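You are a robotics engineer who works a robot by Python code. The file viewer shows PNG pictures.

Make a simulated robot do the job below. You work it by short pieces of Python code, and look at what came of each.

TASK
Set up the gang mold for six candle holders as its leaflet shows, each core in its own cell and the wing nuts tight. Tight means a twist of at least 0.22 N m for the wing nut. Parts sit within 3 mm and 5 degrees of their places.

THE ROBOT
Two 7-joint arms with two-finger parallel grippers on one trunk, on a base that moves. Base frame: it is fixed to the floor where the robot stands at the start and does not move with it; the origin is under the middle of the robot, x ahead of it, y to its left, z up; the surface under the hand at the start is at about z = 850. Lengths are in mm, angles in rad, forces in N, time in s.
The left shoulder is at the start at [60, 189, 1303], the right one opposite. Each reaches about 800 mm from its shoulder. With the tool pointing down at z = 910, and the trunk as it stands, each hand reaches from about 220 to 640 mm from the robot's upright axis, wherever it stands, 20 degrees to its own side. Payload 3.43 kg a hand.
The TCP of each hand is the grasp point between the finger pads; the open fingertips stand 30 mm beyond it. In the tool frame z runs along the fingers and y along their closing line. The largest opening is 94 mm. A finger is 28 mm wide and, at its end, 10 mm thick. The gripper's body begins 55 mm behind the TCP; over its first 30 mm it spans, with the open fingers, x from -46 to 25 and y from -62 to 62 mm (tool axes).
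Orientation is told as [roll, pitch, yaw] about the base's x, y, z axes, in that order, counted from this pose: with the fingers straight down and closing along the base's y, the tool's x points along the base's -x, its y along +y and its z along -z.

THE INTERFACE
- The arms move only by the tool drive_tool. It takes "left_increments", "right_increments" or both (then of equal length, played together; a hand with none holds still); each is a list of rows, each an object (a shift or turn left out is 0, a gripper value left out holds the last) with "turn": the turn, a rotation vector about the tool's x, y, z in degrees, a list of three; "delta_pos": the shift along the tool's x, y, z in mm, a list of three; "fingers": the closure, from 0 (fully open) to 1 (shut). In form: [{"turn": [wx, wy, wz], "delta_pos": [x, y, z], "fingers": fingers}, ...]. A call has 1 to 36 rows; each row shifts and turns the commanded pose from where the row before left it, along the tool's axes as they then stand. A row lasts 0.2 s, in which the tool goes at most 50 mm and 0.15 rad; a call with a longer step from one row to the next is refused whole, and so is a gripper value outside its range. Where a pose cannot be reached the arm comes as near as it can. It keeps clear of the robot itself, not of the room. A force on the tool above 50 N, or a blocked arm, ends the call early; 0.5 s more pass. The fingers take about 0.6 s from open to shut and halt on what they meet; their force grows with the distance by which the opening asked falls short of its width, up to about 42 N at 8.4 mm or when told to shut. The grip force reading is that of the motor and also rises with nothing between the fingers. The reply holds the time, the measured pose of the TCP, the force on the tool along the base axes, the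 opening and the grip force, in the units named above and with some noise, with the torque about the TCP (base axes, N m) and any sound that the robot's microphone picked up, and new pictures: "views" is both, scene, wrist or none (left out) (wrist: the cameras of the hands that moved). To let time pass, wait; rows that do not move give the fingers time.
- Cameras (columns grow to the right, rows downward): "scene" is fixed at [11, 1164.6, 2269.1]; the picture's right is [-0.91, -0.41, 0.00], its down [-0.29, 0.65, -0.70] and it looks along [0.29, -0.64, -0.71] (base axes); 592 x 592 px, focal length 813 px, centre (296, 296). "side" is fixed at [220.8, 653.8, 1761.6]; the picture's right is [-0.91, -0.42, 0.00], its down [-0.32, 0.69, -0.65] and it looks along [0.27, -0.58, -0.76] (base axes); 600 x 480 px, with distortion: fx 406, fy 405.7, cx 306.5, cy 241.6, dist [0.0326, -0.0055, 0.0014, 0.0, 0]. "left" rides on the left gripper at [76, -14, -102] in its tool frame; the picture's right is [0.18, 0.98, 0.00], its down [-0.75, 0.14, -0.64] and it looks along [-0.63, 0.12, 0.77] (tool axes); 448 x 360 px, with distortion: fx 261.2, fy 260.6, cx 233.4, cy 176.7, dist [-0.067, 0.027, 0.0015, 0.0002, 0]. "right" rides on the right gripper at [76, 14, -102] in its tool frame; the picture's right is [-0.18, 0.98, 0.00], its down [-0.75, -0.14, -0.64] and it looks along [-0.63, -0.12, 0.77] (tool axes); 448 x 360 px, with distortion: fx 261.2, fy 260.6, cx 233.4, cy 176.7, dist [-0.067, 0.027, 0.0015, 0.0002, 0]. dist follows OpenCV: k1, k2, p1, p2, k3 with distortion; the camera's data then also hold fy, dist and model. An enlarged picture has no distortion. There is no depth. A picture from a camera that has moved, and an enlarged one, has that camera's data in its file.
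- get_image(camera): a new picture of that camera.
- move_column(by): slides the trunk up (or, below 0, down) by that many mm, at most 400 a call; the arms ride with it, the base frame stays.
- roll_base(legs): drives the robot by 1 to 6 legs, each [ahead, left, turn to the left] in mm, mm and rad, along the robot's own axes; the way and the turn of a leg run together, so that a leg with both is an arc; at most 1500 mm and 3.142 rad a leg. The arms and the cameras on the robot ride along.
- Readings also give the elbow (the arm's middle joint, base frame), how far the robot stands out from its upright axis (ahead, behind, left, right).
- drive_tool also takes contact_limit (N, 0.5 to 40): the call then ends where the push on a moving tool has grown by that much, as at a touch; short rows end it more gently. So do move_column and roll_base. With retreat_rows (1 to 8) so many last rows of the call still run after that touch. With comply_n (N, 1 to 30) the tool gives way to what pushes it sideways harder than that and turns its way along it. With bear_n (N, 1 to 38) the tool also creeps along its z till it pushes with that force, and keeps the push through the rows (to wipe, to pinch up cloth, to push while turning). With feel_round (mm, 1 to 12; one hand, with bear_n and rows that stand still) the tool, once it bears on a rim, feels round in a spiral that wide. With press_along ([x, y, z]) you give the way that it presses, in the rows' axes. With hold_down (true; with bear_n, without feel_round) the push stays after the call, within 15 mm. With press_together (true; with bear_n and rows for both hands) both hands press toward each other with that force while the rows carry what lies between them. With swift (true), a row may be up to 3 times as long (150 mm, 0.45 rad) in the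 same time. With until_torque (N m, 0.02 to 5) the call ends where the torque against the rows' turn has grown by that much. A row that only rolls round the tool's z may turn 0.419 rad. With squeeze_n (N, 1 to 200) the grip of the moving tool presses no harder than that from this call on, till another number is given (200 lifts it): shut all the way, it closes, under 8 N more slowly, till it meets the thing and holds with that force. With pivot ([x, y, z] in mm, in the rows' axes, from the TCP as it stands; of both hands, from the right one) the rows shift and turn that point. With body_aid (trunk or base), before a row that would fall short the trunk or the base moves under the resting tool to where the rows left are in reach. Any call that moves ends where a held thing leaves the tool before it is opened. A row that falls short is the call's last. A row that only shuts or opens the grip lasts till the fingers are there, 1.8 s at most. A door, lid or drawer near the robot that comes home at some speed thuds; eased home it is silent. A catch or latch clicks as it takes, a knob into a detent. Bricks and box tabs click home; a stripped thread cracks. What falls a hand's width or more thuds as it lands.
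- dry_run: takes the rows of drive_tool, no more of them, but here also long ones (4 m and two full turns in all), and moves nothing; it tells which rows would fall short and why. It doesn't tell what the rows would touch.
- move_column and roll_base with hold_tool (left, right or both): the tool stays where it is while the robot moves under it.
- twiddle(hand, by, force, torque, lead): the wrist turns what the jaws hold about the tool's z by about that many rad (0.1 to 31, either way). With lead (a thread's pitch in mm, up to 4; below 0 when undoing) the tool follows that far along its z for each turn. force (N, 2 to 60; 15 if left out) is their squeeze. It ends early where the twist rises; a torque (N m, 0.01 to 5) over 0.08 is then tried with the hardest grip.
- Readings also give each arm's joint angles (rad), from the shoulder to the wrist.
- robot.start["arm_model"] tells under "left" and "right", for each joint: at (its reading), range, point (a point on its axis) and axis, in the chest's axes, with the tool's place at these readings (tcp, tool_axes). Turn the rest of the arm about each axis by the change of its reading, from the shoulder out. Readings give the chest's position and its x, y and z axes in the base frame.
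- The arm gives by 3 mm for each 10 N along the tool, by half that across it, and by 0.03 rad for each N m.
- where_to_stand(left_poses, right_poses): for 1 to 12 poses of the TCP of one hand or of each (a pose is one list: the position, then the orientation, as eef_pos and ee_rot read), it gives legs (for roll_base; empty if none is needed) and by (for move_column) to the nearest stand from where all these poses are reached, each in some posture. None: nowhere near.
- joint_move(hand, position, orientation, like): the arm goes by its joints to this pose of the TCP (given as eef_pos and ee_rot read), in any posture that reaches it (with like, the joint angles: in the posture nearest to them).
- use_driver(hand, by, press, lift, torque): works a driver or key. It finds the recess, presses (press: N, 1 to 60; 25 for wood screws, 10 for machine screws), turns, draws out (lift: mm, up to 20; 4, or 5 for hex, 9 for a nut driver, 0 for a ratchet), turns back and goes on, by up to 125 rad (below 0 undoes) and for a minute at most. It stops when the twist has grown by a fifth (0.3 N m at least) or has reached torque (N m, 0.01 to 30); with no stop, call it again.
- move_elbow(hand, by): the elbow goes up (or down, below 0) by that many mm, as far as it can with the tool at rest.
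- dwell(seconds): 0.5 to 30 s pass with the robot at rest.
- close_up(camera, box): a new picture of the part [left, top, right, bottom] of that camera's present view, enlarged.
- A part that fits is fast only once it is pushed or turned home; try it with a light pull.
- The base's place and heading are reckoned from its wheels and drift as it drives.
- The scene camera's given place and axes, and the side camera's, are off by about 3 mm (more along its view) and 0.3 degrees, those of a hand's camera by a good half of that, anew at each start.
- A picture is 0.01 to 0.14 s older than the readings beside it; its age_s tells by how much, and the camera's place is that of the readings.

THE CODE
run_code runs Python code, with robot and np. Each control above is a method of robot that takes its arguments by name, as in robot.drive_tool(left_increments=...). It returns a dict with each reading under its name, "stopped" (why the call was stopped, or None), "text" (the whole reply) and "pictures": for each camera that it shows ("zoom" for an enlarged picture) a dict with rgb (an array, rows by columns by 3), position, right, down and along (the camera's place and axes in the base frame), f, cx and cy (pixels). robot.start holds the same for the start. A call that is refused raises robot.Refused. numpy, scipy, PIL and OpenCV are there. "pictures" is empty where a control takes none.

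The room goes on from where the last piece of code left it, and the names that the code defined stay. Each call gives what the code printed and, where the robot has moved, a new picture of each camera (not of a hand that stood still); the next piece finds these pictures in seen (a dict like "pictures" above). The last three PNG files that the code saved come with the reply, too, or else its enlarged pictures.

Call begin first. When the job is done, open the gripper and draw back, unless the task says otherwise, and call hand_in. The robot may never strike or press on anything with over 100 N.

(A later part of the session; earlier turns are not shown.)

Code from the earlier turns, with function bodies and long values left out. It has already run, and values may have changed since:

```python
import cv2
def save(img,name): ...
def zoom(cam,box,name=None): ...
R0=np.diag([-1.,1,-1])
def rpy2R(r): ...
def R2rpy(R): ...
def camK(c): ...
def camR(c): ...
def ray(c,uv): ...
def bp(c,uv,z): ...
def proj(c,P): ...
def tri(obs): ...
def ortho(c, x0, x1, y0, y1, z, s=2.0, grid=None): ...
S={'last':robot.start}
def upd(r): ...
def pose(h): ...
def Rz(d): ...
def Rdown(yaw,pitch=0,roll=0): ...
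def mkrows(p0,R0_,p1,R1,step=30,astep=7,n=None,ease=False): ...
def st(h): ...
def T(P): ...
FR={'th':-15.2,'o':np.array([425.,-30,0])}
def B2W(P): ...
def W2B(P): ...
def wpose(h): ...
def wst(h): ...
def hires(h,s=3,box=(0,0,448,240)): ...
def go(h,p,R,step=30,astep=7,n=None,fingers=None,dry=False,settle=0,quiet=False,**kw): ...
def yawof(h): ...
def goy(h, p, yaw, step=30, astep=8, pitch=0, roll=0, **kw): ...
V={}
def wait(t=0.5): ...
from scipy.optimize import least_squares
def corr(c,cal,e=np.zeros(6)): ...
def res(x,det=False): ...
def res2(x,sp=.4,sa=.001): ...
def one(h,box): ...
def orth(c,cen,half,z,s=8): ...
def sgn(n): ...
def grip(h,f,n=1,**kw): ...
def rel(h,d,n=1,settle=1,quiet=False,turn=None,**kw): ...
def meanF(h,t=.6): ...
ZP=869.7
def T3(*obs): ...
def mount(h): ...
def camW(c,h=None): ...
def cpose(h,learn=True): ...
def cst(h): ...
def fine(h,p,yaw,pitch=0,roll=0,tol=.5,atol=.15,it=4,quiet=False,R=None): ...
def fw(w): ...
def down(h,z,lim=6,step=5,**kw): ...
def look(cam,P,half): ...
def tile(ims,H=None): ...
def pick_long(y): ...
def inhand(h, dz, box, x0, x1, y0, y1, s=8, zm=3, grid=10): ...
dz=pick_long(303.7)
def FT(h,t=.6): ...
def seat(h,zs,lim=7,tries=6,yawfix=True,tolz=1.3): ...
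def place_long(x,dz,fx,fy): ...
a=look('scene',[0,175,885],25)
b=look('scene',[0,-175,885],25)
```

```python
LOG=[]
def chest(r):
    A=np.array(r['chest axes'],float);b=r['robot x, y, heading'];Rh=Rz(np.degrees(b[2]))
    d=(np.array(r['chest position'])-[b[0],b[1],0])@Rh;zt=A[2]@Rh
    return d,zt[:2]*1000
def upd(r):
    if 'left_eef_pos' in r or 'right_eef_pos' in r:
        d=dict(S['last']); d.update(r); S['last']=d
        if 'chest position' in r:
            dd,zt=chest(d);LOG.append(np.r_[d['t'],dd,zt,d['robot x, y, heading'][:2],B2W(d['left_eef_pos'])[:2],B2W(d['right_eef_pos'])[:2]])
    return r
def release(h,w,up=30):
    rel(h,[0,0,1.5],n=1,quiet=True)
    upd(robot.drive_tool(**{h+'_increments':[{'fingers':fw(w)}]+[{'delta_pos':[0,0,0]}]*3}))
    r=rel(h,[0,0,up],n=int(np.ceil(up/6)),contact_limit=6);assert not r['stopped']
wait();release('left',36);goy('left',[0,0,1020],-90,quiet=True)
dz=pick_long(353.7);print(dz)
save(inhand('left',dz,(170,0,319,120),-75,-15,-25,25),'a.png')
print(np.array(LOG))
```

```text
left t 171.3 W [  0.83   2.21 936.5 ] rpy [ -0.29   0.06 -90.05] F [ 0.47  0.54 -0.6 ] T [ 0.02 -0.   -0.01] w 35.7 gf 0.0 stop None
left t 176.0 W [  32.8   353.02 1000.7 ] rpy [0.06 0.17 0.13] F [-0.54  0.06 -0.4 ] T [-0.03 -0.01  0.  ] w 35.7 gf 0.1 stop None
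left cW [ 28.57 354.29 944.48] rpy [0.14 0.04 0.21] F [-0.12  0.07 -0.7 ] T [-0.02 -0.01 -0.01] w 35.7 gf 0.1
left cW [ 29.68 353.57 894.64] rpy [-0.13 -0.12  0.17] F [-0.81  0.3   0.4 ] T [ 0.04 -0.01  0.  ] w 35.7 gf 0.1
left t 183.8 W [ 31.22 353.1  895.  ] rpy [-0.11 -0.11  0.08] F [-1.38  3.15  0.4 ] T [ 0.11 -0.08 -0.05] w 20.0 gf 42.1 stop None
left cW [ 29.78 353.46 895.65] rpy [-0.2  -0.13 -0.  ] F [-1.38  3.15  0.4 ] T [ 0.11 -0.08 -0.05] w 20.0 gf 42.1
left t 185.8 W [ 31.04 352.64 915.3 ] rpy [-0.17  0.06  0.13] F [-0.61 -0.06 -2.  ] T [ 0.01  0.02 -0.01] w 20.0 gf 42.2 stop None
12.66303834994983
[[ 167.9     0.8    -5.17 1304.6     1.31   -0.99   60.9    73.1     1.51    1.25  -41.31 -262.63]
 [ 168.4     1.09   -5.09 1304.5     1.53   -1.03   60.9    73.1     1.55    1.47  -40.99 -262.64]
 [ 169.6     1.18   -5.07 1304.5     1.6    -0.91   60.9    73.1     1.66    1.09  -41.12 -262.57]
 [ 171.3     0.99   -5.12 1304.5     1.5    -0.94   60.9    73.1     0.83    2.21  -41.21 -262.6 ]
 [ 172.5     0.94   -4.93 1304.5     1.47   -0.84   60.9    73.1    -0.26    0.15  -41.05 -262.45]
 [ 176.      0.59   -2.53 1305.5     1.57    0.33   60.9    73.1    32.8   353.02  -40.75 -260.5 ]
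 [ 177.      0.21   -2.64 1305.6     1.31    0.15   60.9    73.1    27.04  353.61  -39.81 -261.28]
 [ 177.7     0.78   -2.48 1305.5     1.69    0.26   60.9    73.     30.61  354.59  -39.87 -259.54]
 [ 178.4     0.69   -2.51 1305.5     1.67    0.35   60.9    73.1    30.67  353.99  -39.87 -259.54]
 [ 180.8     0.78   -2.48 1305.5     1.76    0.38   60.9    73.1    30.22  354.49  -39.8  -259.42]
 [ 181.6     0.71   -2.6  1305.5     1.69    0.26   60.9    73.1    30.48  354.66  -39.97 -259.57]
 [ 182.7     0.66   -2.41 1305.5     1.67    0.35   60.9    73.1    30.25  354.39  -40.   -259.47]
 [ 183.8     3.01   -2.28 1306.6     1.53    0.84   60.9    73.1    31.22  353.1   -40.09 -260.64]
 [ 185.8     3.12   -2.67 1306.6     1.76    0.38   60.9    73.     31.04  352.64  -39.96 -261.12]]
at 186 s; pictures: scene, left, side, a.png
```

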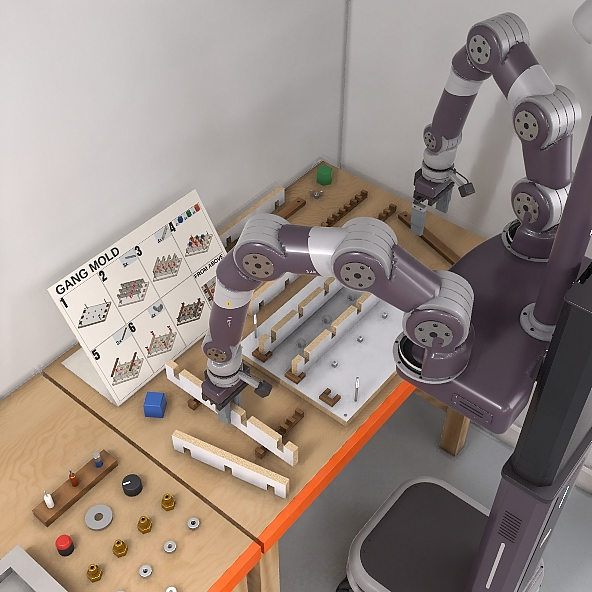

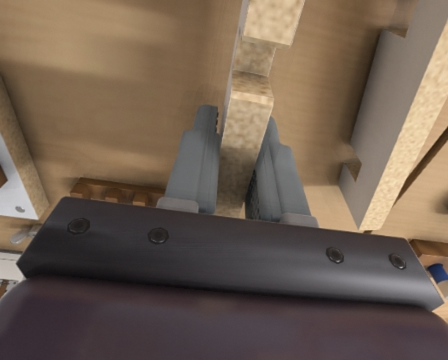

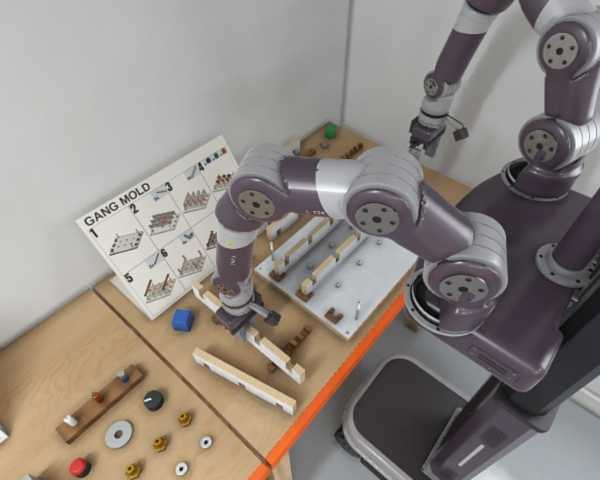

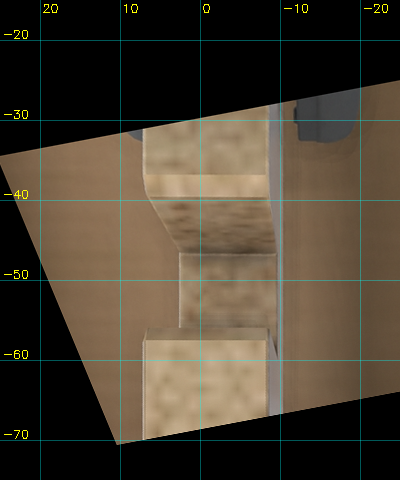

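```python
print(place_long(-95,dz,0.8,1.2))
a=look('scene',[-95,175,885],25);b=look('scene',[-95,-175,885],25)
save(tile([a['rgb'][::2,::2],b['rgb'][::2,::2]]),'a.png')
```

```text
left cW [-95.07   2.35 924.34] rpy [  0.13   0.04 -89.99] F [ 0.03 -0.1  -0.6 ] T [-0.02  0.04  0.  ] w 20.0 gf 41.9
STOP stopped in row 14 (left hand): the force
0 p [-95.     1.17 912.44] rpy [ -0.17   0.51 -90.03] dF [-3.74 -1.63 -0.32] dT [-0.22  0.14 -0.07]
STOP stopped in row 10 (left hand): the force
1 p [-94.61   1.22 907.11] rpy [ -0.11   0.47 -90.09] dF [-1.21  0.16  1.22] dT [-0.04  0.04 -0.05]
True
at 211 s; pictures: scene, left, side, a.png
```

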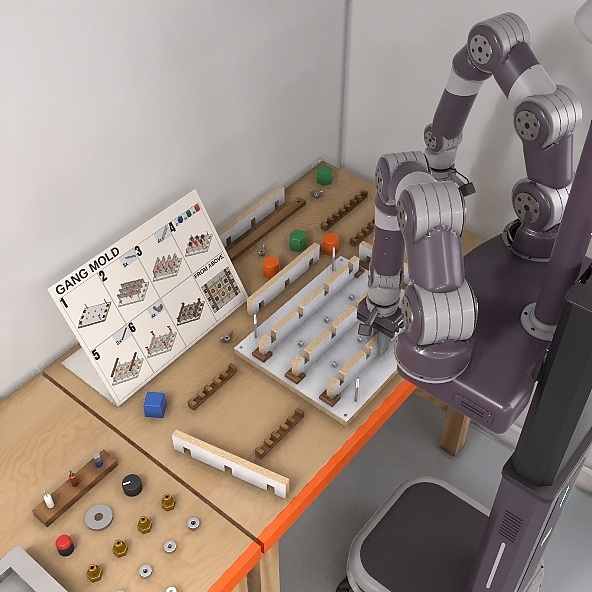

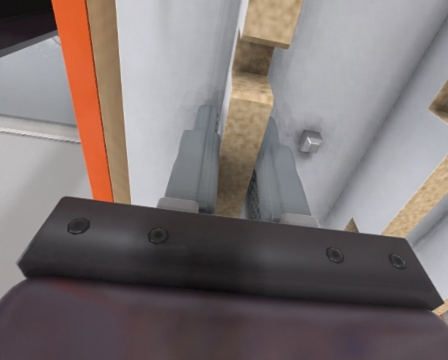

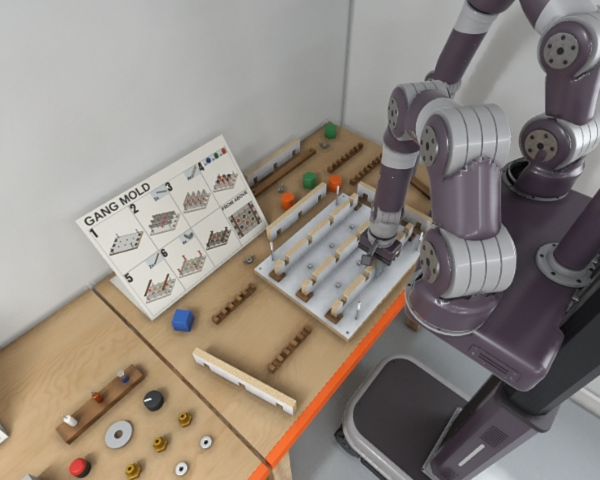

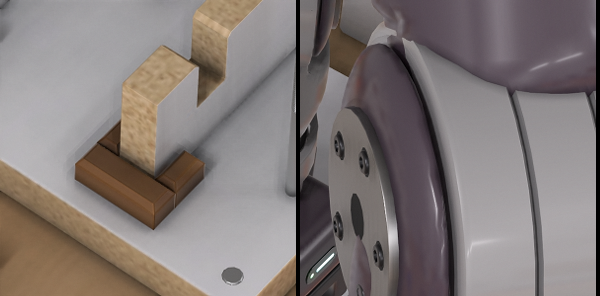

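```python
release('left',36);goy('left',[-80,0,1020],-90,quiet=True)
goy('left',[-95,110,1100],0);wait();c=hires('left');V['L8']=c
save(ortho(c,-130,140,-200,200,919.7,3,47.5),'a.png')
goy('left',[-125,412,1080],12.8);wait();c=hires('left',3,(150,0,299,230));V['L9']=c
def rortho(c,cen,yaw,x0,x1,y0,y1,z,s=4,grid=10):
    M=Rz(yaw);d=dict(c);d['position']=(c['position']-np.r_[cen[:2],0])@M
    for k in ('right','down','along'): d[k]=c[k]@M
    return ortho(d,x0,x1,y0,y1,z,s,grid)
save(rortho(c,[-43.5,431.9],12.8,-145,145,-30,30,900,3),'b.png')
```

```text
left t 214.8 W [-93.85   1.16 938.7 ] rpy [ -0.23   0.46 -90.17] F [ 0.64 -0.45 -0.3 ] T [-0.    0.01  0.01] w 35.8 gf 0.1 stop None
left t 218.9 W [ -97.33  111.15 1098.6 ] rpy [-0.4  -0.06  0.13] F [-0.47  0.18  0.3 ] T [-0.02 -0.01  0.  ] w 35.8 gf 0.0 stop None
left t 222.9 W [-124.51  412.16 1081.1 ] rpy [ 0.17  0.06 12.97] F [-0.03  0.1  -0.8 ] T [-0.01 -0.02  0.  ] w 35.8 gf 0.1 stop None
at 223 s; pictures: scene, left, side, a.png, b.png
```

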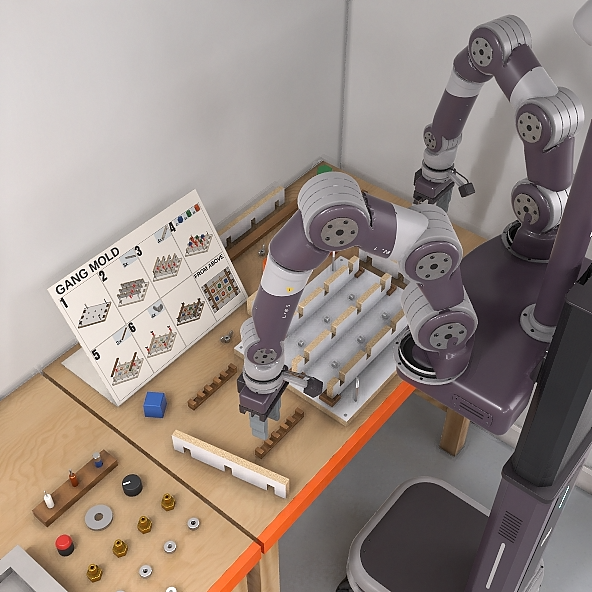

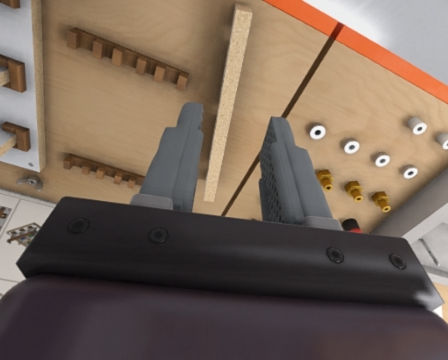

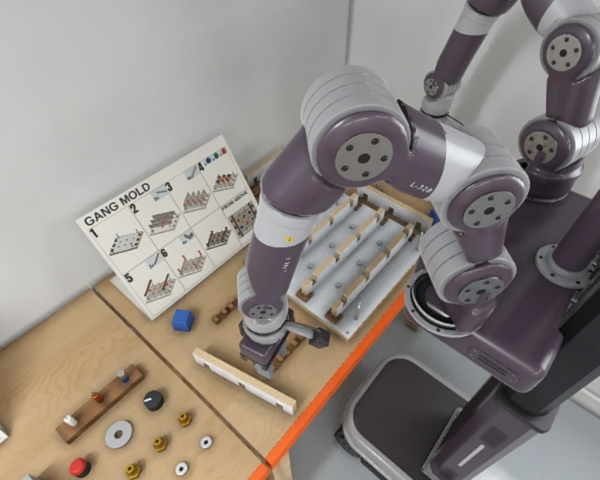

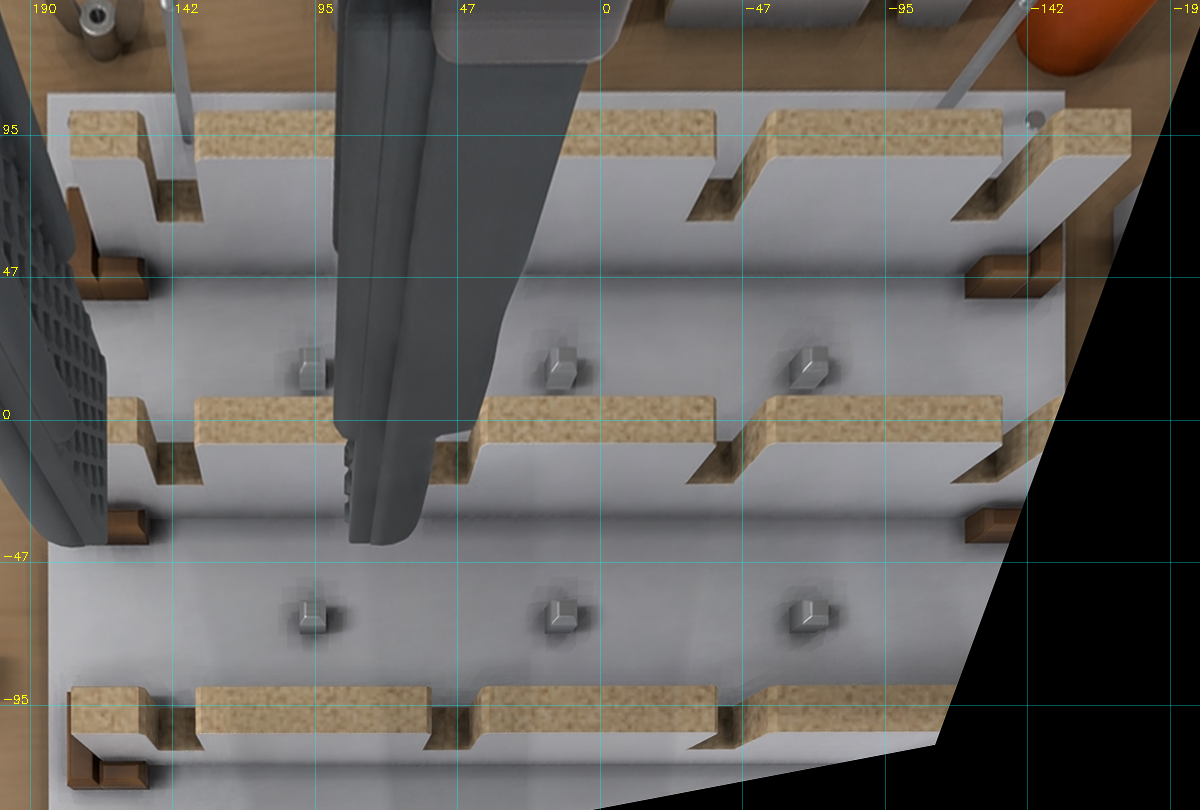

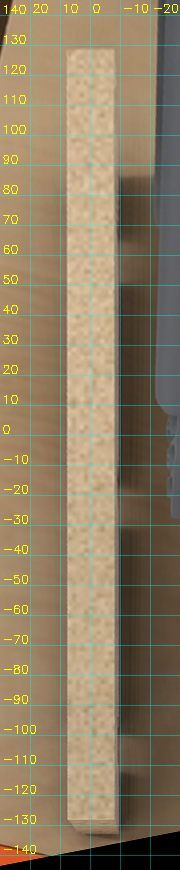

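```python
def ud(yaw): return np.array([np.cos(np.radians(yaw)),np.sin(np.radians(yaw)),0])
def pick(h,p,yaw,w,zhover,lift=20,squeeze=200,pre=True):
    p=np.array(p,float)
    if pre: goy(h,[p[0],p[1],zhover],yaw,fingers=fw(w),quiet=True)
    fine(h,[p[0],p[1],zhover],yaw,it=2,atol=.25,quiet=True)
    r=down(h,p[2],lim=5);assert not r['stopped']
    fine(h,p,yaw,it=2,atol=.3,tol=.8,quiet=True)
    upd(robot.drive_tool(**{h+'_increments':[{'fingers':1.0}]+[{'delta_pos':[0,0,0]}]*3},squeeze_n=squeeze));cst(h)
    g=cpose(h)
    r=rel(h,[0,0,lift],n=max(2,int(lift/3)),contact_limit=10,quiet=True);assert not r['stopped']
    print('load',FT(h),S['last'][h+'_width'])
    return g
cw=np.array([-43.5,431.9,0])+ud(12.8)*.3
g=pick('left',cw+ud(12.8)*30+[0,0,888],12.8,40,945)
off=(g[0]-cw)@ud(12.8);dz=900.3-g[0][2];print(off,dz)
goy('left',[g[0][0],g[0][1],1010],12.8,step=20,quiet=True)
goy('left',[off,200,1010],0,step=20,quiet=True);goy('left',[off,143.5,1010],0,step=20,quiet=True)
r=down('left',ZP+50-dz+58);fine('left',[off,143.5,ZP+50-dz+56],0,atol=.2)
save(inhand('left',dz,(170,0,319,120),-75,-15,-25,25,4),'a.png')
a=look('scene',[0,143,930],70);save(a['rgb'],'b.png')
```

```text
left cW [-14.15 438.06 887.41] rpy [ 0.12 -0.25 12.76] F [0.33 0.3  0.4 ] T [ 0.   -0.16 -0.01] w 19.5 gf 41.8
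load (array([-0.03, -0.01, -1.32]), array([-0.01, -0.02,  0.  ])) 19.5
29.717864198372173 12.909087915171426
left cW [ 29.13 143.12 962.42] rpy [ 0.07 -0.19  0.33] F [-1.02 -0.07 -1.8 ] T [-0.01 -0.02  0.01] w 19.5 gf 41.9
at 246 s; pictures: scene, left, side, a.png, b.png
```

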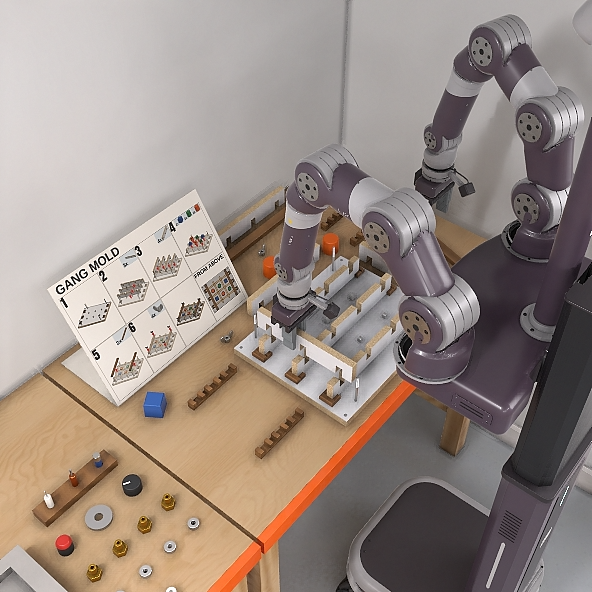

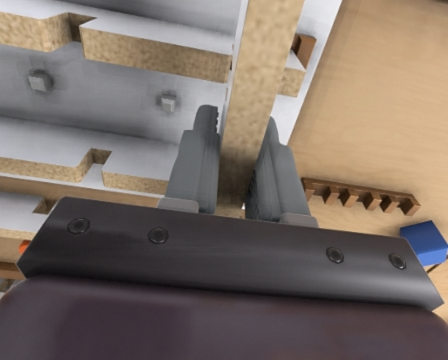

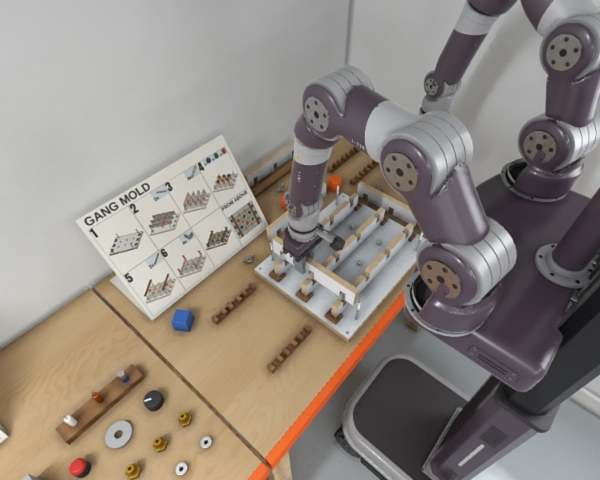

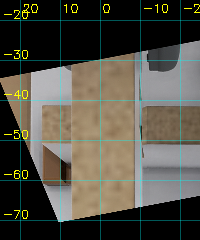

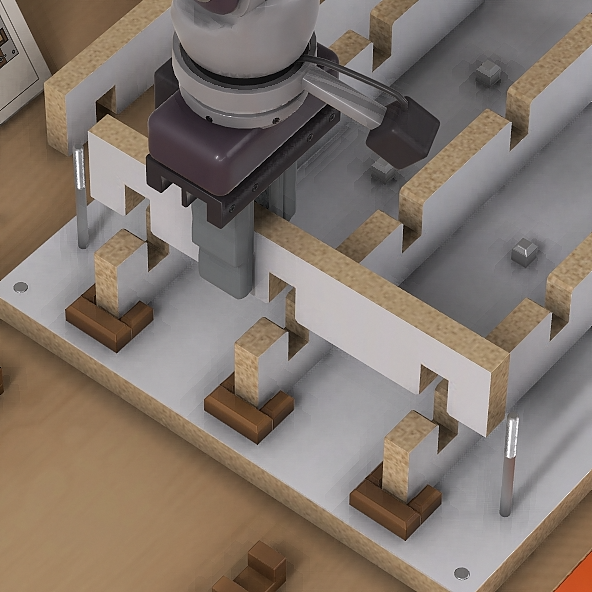

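```python
zs=ZP+50-dz
r=down('left',zs+31,lim=5,step=2);cst('left');print(FT('left'))
a=look('scene',[-95,150,905],16);b=look('scene',[95,150,905],16)
save(tile([a['rgb'],b['rgb']]),'a.png')
```

```text
STOP stopped in row 8 (left hand): the force 
left cW [ 28.76 144.27 952.21] rpy [ 0.24 -0.22  0.43] F [ 1.01  1.62 -0.4 ] T [ 0.05 -0.05  0.  ] w 19.5 gf 42.3
(array([ 0.02,  1.41, -1.31]), array([ 0.08, -0.08, -0.04]))
at 249 s; pictures: scene, left, side, a.png
```

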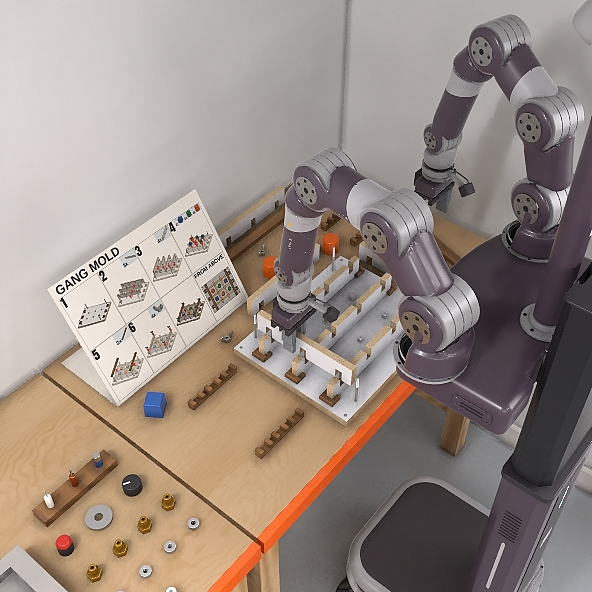

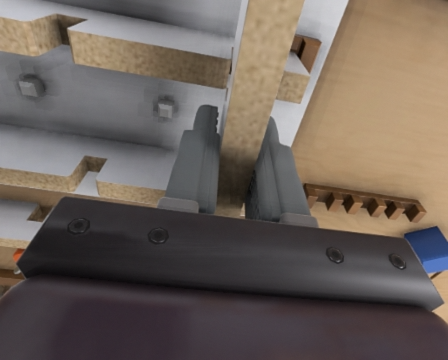

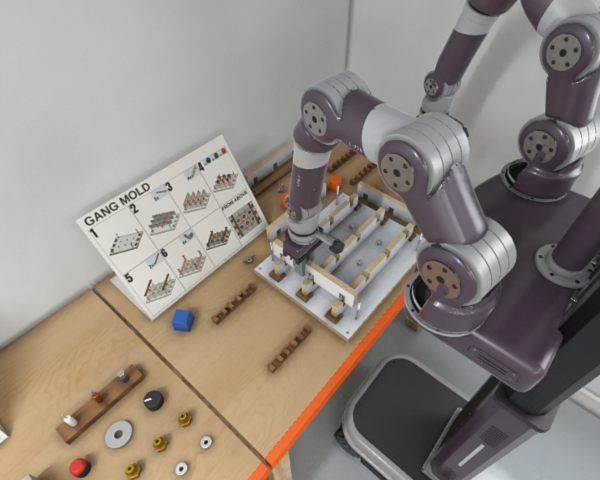

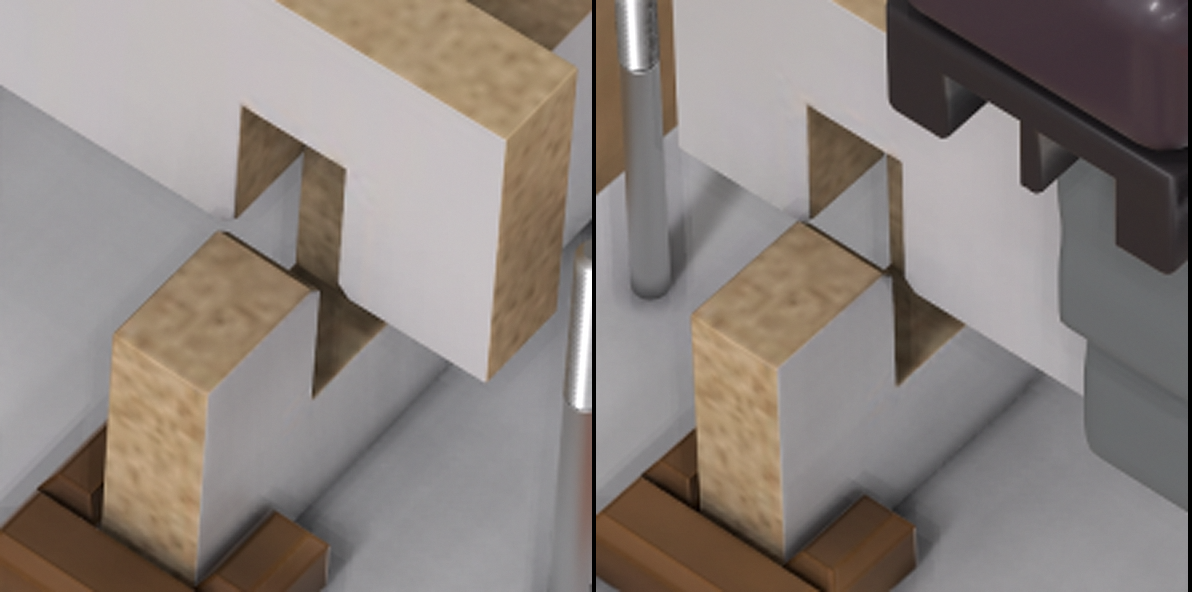

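```python
rel('left',[.5,1,0],turn=[0,0,-.3],settle=2,quiet=True)
print(seat('left',zs,lim=7,tries=8))
a=look('scene',[0,143,900],60);save(a['rgb'],'a.png')
```

```text
STOP stopped in row 34 (left hand): the force
0 p [ 29.87 143.68 908.04] rpy [ 0.37 -0.29 -0.2 ] dF [ 2.82 -0.81  0.2 ] dT [ 0.   -0.04 -0.08]
True
at 259 s; pictures: scene, left, side, a.png
```

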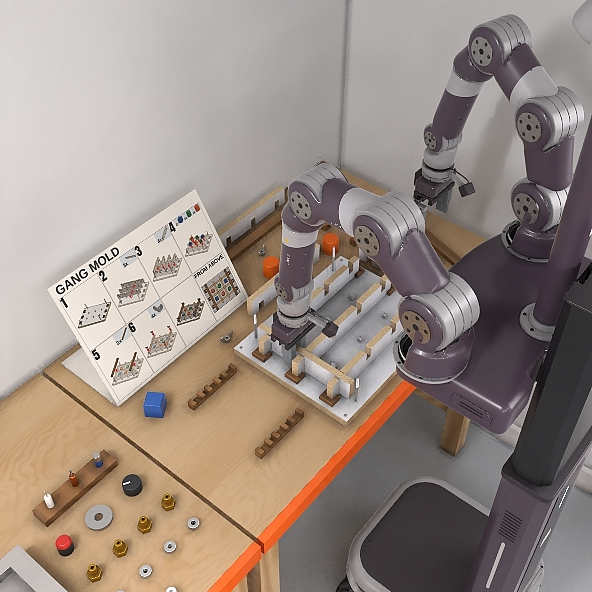

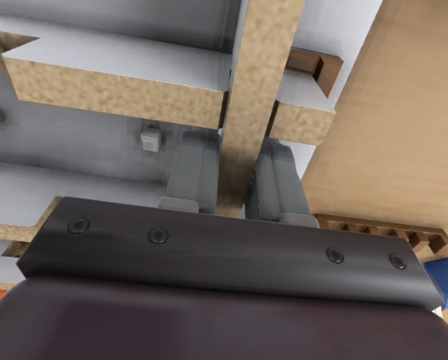

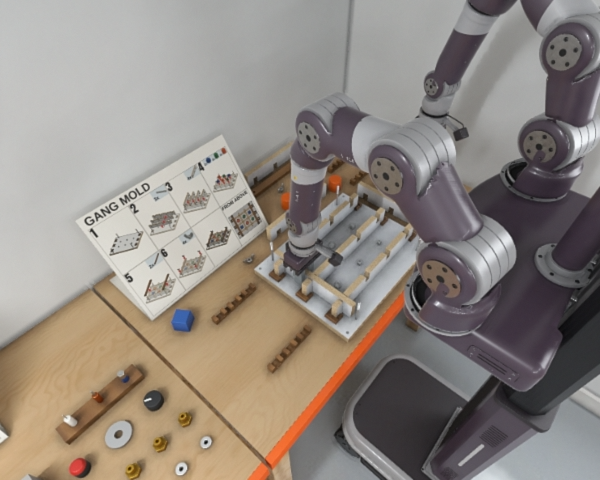

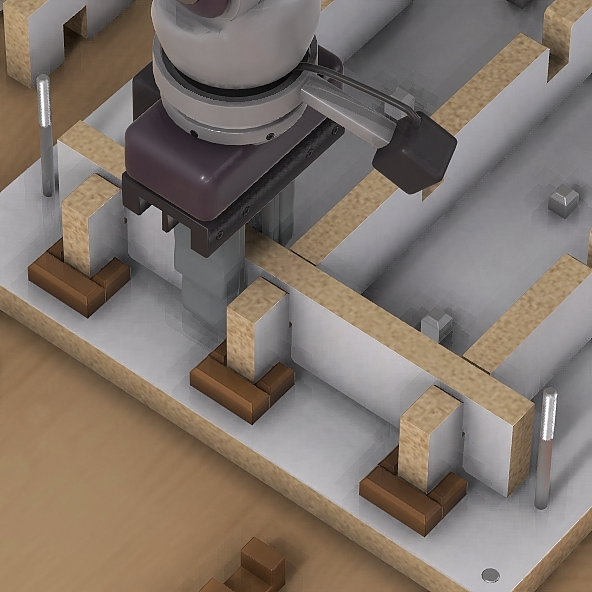

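```python
rel('left',[.5,0,0],quiet=True)
r=down('left',zs-4,lim=12,step=1);cst('left');print(FT('left'))
release('left',36,up=50);goy('left',[-40,300,1080],0,quiet=True)
goy('right',[-80,-243,1080],0,fingers=fw(40));wait();c=hires('right',3,(160,0,309,230));V['R7']=c
save(rortho(c,[.8,-243.8],.4,-145,145,-30,30,900.3,3),'a.png')
```

```text
left cW [ 29.87 144.53 905.5 ] rpy [ 0.18 -0.28 -0.11] F [1.96 1.16 2.8 ] T [-0.03 -0.25  0.04] w 19.5 gf 41.9
(array([1.36, 1.19, 5.21]), array([-0.03,  0.21, -0.03]))
left t 264.9 W [ 31.11 140.   906.8 ] rpy [-0.46 -0.4   0.42] F [ 1.34 -9.07  1.7 ] T [-0.24 -0.03  0.07] w 34.4 gf 0.0 stop stopped in row 2 (left hand): the force on the tool changed by as much as was asked; the commanded pose now lies on the row's line, as far along as the tool got
Traceback (most recent call last):
  File "code40", line 3, in <module>
    release('left',36,up=50);goy('left',[-40,300,1080],0,quiet=True)
    ~~~~~~~^^^^^^^^^^^^^^^^^
  File "code34", line 15, in release
    r=rel(h,[0,0,up],n=int(np.ceil(up/6)),contact_limit=6);assert not r['stopped']
                                                                  ^^^^^^^^^^^^^^^^
AssertionError
at 265 s; pictures: scene, left, side
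```

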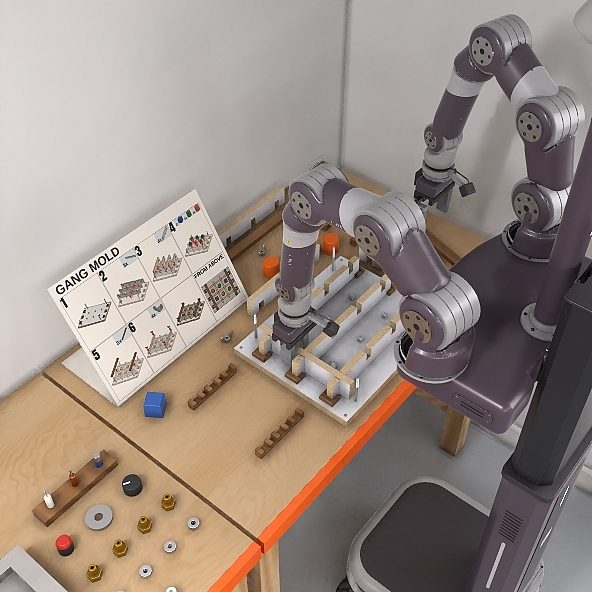

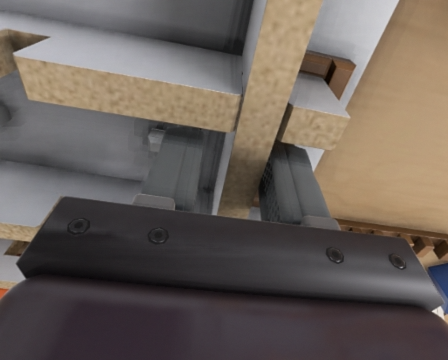

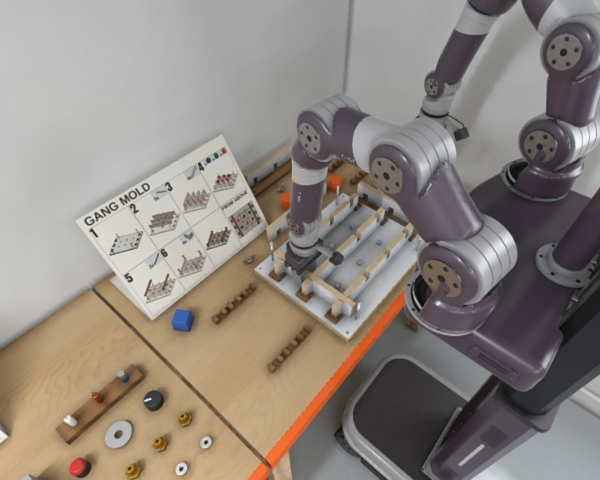

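```python
upd(robot.drive_tool(left_increments=[{'fingers':fw(25)}]+[{'delta_pos':[0,0,0]}]*2));cst('left')
rel('left',[5,0,0],n=2,quiet=True);cst('left')
r=rel('left',[0,0,12],n=6,contact_limit=6)
if not r['stopped']:
    r=rel('left',[0,0,40],n=6,contact_limit=6,)
    goy('left',[-40,300,1080],0,quiet=True)
    goy('right',[-80,-243,1080],0,fingers=fw(40));wait();c=hires('right',3,(160,0,309,230));V['R7']=c
    save(rortho(c,[.8,-243.8],.4,-145,145,-30,30,900.3,3),'a.png')
```

```text
left cW [ 30.53 143.51 905.41] rpy [ 0.07 -0.16 -0.13] F [2.28 0.   0.8 ] T [ 0.02 -0.05 -0.02] w 24.5 gf 0.2
left cW [ 35.08 143.84 906.06] rpy [-0.03 -0.05 -0.12] F [ 0.06  0.54 -0.3 ] T [0.   0.03 0.  ] w 24.5 gf 0.0
left t 268.7 W [ 35.72 144.37 917.4 ] rpy [ 0.06  0.   -0.04] F [-0.38  0.62  0.2 ] T [-0.    0.01  0.  ] w 24.5 gf 0.0 stop None
left t 270.8 W [ 35.82 145.13 957.7 ] rpy [ 0.06  0.   -0.04] F [-0.08  0.29 -0.2 ] T [-0.01 -0.01  0.  ] w 24.5 gf 0.1 stop None
right t 274.3 W [ -80.32 -242.83 1080.7 ] rpy [ 0.23 -0.11  0.19] F [-0.03 -0.63 -0.5 ] T [-0.03  0.02 -0.02] w 39.7 gf 0.2 stop None
at 275 s; pictures: scene, right, left, side, a.png
```

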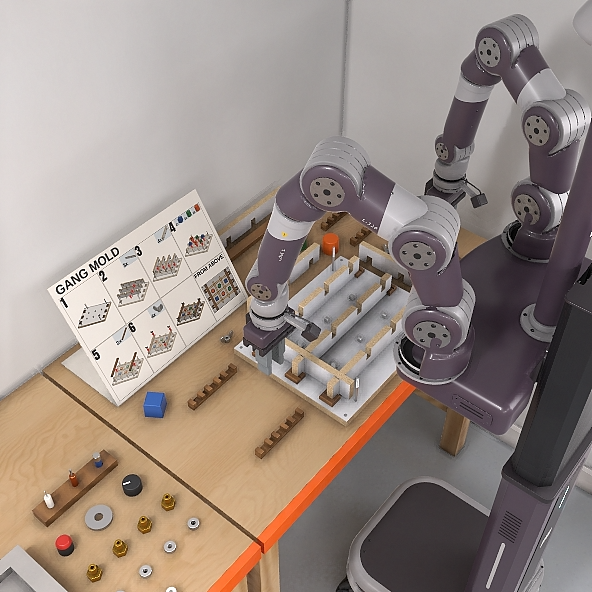

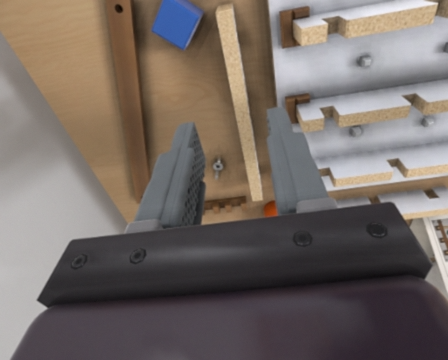

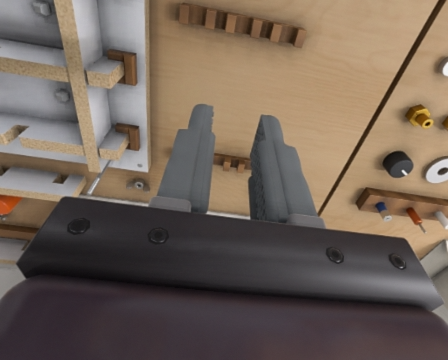

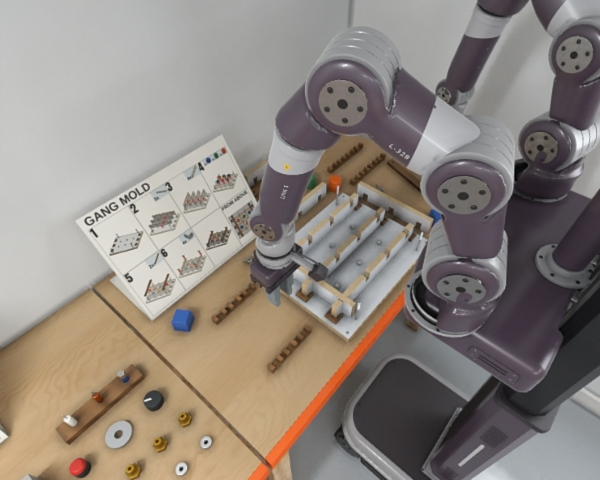

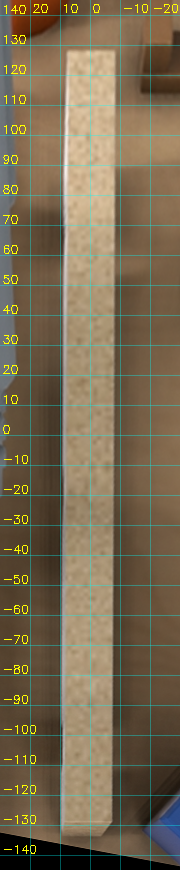

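```python
def put_cross(h,y,off,dz,dy=0,dx=0,yaw=0):
    zs=ZP+50-dz
    goy(h,[off+dx,y+dy,1010],yaw,step=20,astep=5,quiet=True);fine(h,[off+dx,y+dy,1010],yaw,it=1,quiet=True)
    r=down(h,zs+58);assert not r['stopped']
    fine(h,[off+dx,y+dy,zs+56],yaw,atol=.2)
    ok=seat(h,zs,lim=7,tries=8)
    if ok:
        down(h,zs-4,lim=12,step=1);cst(h);print(FT(h))
    return ok
cw=np.array([.7,-243.3,0])
g=pick('right',cw+ud(.2)*37+[0,0,888],.2,36,945)
off=(g[0]-cw)@ud(.2);dz=900.3-g[0][2];print(off,dz)
save(inhand('right',dz,(150,0,299,120),-75,-15,-25,25,4),'a.png')
goy('right',[g[0][0],g[0][1],1010],0,step=20,quiet=True)
print(put_cross('right',-143.2,off,dz))
a=look('scene',[0,-143,900],60);save(a['rgb'],'b.png')
```

```text
right cW [  38.55 -241.25  888.42] rpy [ 0.14 -0.18 -0.02] F [-0.29 -0.08  1.2 ] T [-0.02  0.27  0.01] w 19.8 gf 42.1
load (array([ 0.21,  0.03, -1.18]), array([-0.02, -0.07,  0.01])) 19.8
37.940039356103576 11.946324174189726
right cW [  36.75 -143.47  965.49] rpy [ 0.23 -0.06 -0.01] F [ 0.6  1.2 -1.9] T [ 0.   -0.05  0.  ] w 19.8 gf 41.8
STOP stopped in row 24 (right hand): the forc
0 p [  37.14 -144.56  930.8 ] rpy [ 0.07 -0.09 -0.11] dF [2.74 0.36 1.03] dT [-0.04 -0.04 -0.05]
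STOP stopped in row 28 (right hand): the forc
1 p [  38.09 -144.69  906.37] rpy [ 0.11 -0.04 -0.2 ] dF [-0.49  1.03  0.17] dT [-0.03 -0.01 -0.07]
right cW [  38.1  -144.67  906.3 ] rpy [ 0.09  0.02 -0.17] F [-1.5   0.94  8.  ] T [-0.01  0.18 -0.05] w 19.8 gf 41.9
(array([-1.24,  0.51,  4.69]), array([ 0.  , -0.32, -0.07]))
True
at 313 s; pictures: scene, right, side, a.png, b.png
```

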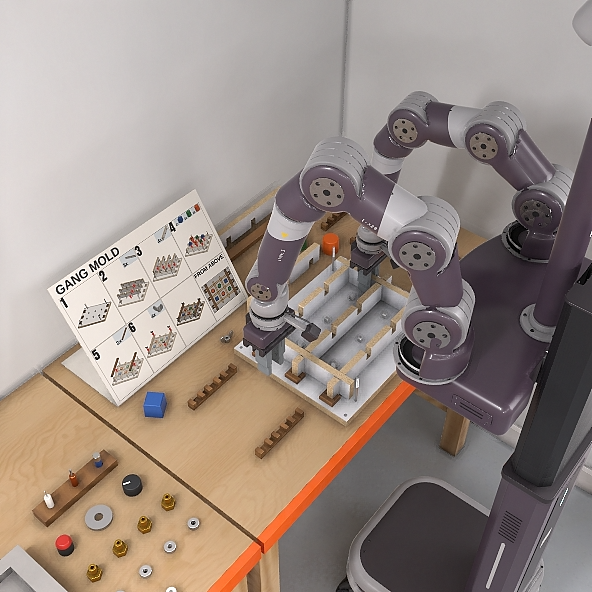

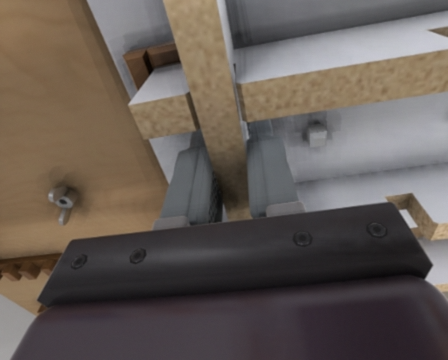

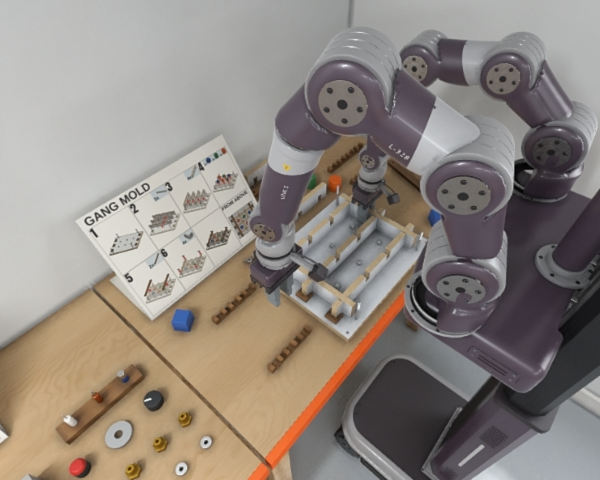

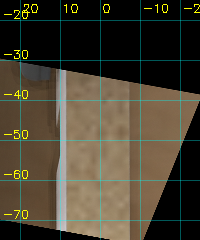

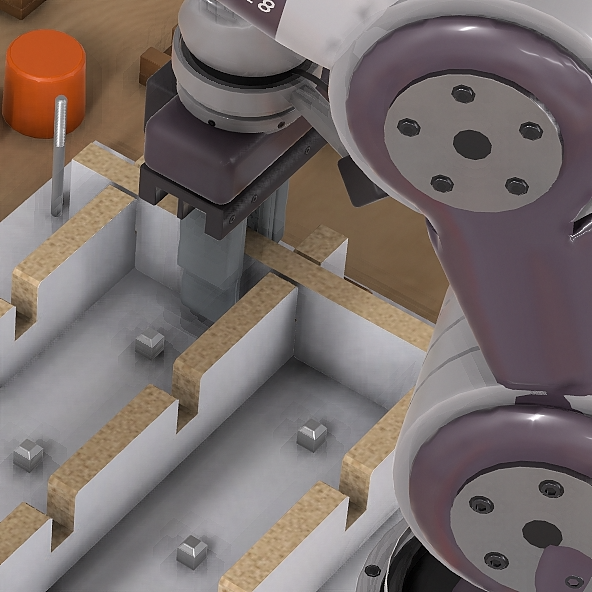

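```python
release('right',30,up=60)
goy('right',[40,-150,1130],0,fingers=0,quiet=True);goy('left',[-40,300,1150],0,fingers=0,quiet=True)
r=upd(robot.move_column(by=-90));print(r['stopped'],r['chest position'])
goy('right',[170,-110,1090],0);wait();c=hires('right');V['R8']=c
save(ortho(c,100,480,-480,150,895,2,50),'a.png')
```

```text
right t 317.4 W [  38.07 -144.36  966.4 ] rpy [ 0.11 -0.06 -0.21] F [-1.17  0.1   0.6 ] T [ 0.01 -0.01 -0.01] w 29.8 gf 0.0 stop None
None [60.5, 70.1, 1214.3]
Traceback (most recent call last):
  File "code43", line 4, in <module>
    goy('right',[170,-110,1090],0);wait();c=hires('right');V['R8']=c
    ~~~^^^^^^^^^^^^^^^^^^^^^^^^^^^
  File "code12", line 24, in goy
    if 'every row is in reach' not in tx: raise RuntimeError(tx)
                                          ^^^^^^^^^^^^^^^^^^^^^^
RuntimeError: right hand would fall short: row 5 (row 5: joint 6 at its end (1 is at the shoulder); short by 6.0 mm and 0.0 rad; the last pose is in reach with the trunk moved by 50.0 mm; with body_aid the robot looks for a place from which the rows are in reach)
at 322 s; pictures: scene, right, left, side
```

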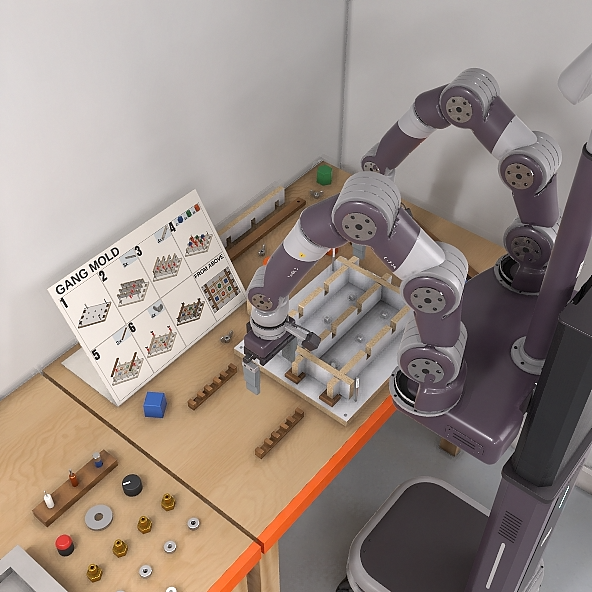

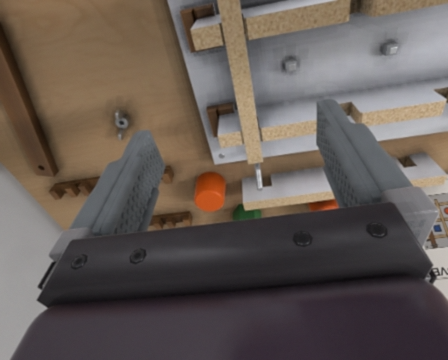

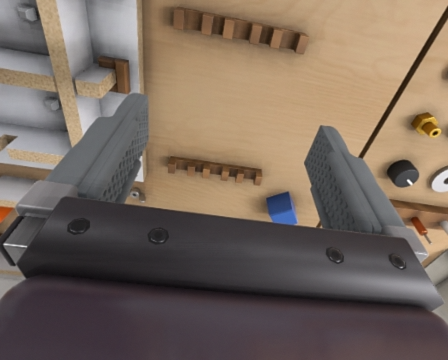

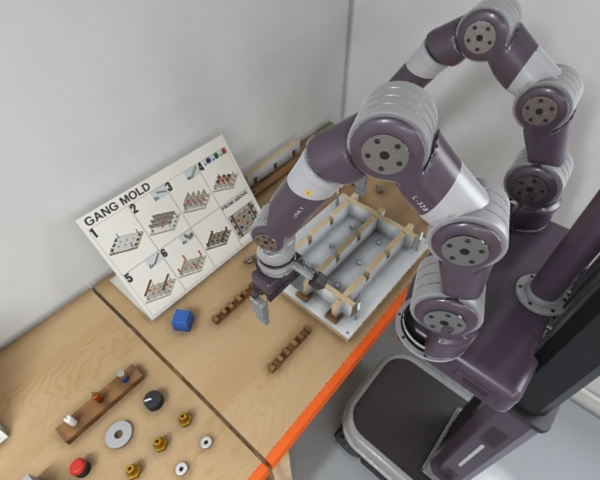

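```python
r=upd(robot.move_column(by=90))
from scipy.ndimage import map_coordinates,gaussian_filter
PITCH=95.4;TW=15.6;ZT=919.7
CROSS=[1.5,-1.5]
def wall_edges():
    E=[]
    for i in (-1,0,1):
        for s in (-1,1):
            for j in (-1,0,1):
                for t in np.linspace(-32,32,9): E.append([i*PITCH+s*TW/2,j*PITCH+t,ZT,s,0])
    for j in (-1.5,-.5,.5,1.5):
        if j in CROSS:
            for s in (-1,1):
                for i in (-.5,.5):
                    for t in np.linspace(-32,32,13): E.append([i*PITCH+t,j*PITCH+s*TW/2,ZT,0,s])
    return np.array(E)
def edgefit(c,E,chan,rng=4.,thr=12,free=(0,1,2),cen=(0,0),x0=None,draw=False):
    # E rows: x,y,z,nx,ny (outward). chan is high inside the thing.
    g=gaussian_filter(chan.astype(np.float32),.8);x=np.zeros(4) if x0 is None else np.array(x0,float);cen=np.array(cen[:2],float)
    def tr(x):
        M=Rz(x[2])[:2,:2];return np.c_[(E[:,:2]-cen)@M.T+cen+x[:2],E[:,2]+x[3]],np.c_[E[:,3:5]@M.T,np.zeros(len(E))]
    for rg in (rng,max(rng/2.5,1.2),1.0):
        P,N=tr(x);ts=np.arange(-rg-1,rg+1.001,.1)
        Q=P[:,None]+ts[None,:,None]*N[:,None];uv=proj(c,Q.reshape(-1,3)).reshape(len(E),-1,2)
        front=(P-c['position'])@np.array(c['along'])>20
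        ok=front&(uv[...,0].min(1)>2)&(uv[...,1].min(1)>2)&(uv[...,0].max(1)<g.shape[1]-3)&(uv[...,1].max(1)<g.shape[0]-3)
        pr=map_coordinates(g,[uv[...,1],uv[...,0]],order=1);dv=pr[:,:-14]-pr[:,14:];d1=gaussian_filter(pr[:,5:-9]-pr[:,9:-5],(0,1.5))
        k=(d1*(dv>thr)).argmax(1);ii=np.arange(len(E));ok&=(dv[ii,k]>thr)&(k>0)&(k<dv.shape[1]-1)
        hit=P+ts[7:-7][k][:,None]*N;v=hit-c['position']
        def rs(y):
            xx=x.copy();xx[list(free)]=y;P,N=tr(xx);H=c['position']+v*((P[:,2]-c['position'][2])/v[:,2])[:,None]
            return ((H-P)*N).sum(1)[ok]
        if ok.sum()<5: return None,0,0
        x[list(free)]=least_squares(rs,x[list(free)],loss='cauchy',f_scale=.4).x
    e=rs(x[list(free)])
    if draw:
        im=c['rgb'].copy()
        for u in proj(c,tr(x)[0][ok]): cv2.circle(im,tuple(np.round(u).astype(int)),1,(0,255,0),-1)
        S['dbg']=im
    return x,(int((ok&(np.abs(E[:,3])>.5)).sum()),int((ok&(np.abs(E[:,4])>.5)).sum())),float(np.sqrt(np.median(e**2)))
def tan(c):
    f=c['rgb'].astype(np.float32);return (f[...,0]-f[...,2])*(f[...,1]>.68*f[...,0])
def reg(c,rng=4,free=(0,1,2),draw=False):
    x,n,e=edgefit(c,wall_edges(),tan(c),rng,free=free,draw=draw);print('reg',x,n,round(e,2));return x
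goy('left',[-70,60,1090],0);wait();c=hires('left',2);V['t']=c;reg(c,draw=True);reg(c,free=(0,1,2,3));save(S['dbg'],'a.png')
goy('left',[-40,300,1100],0,quiet=True)
goy('right',[-70,-60,1090],0);wait();c=hires('right',2);reg(c);reg(c,free=(0,1,2,3))
```

```text
left t 326.3 W [ -71.19   59.62 1092.3 ] rpy [ 0.17  0.   -0.04] F [0.51 0.04 0.1 ] T [ 0.02  0.01 -0.01] w 93.8 gf 0.0 stop None
reg [-1.96 -0.74 -0.    0.  ] (130, 101) 0.11
reg [-2.18 -0.62 -0.02  0.46] (129, 101) 0.1
right t 330.9 W [ -70.69  -60.72 1090.1 ] rpy [-0.   -0.23  0.02] F [-0.11  0.8  -0.2 ] T [ 0.02  0.03 -0.02] w 93.8 gf 0.1 stop None
reg [-0.27 -0.34  0.07  0.  ] (131, 84) 0.2
reg [-0.74 -0.08  0.03  1.02] (132, 92) 0.1
at 331 s; pictures: scene, right, left, side, a.png
```

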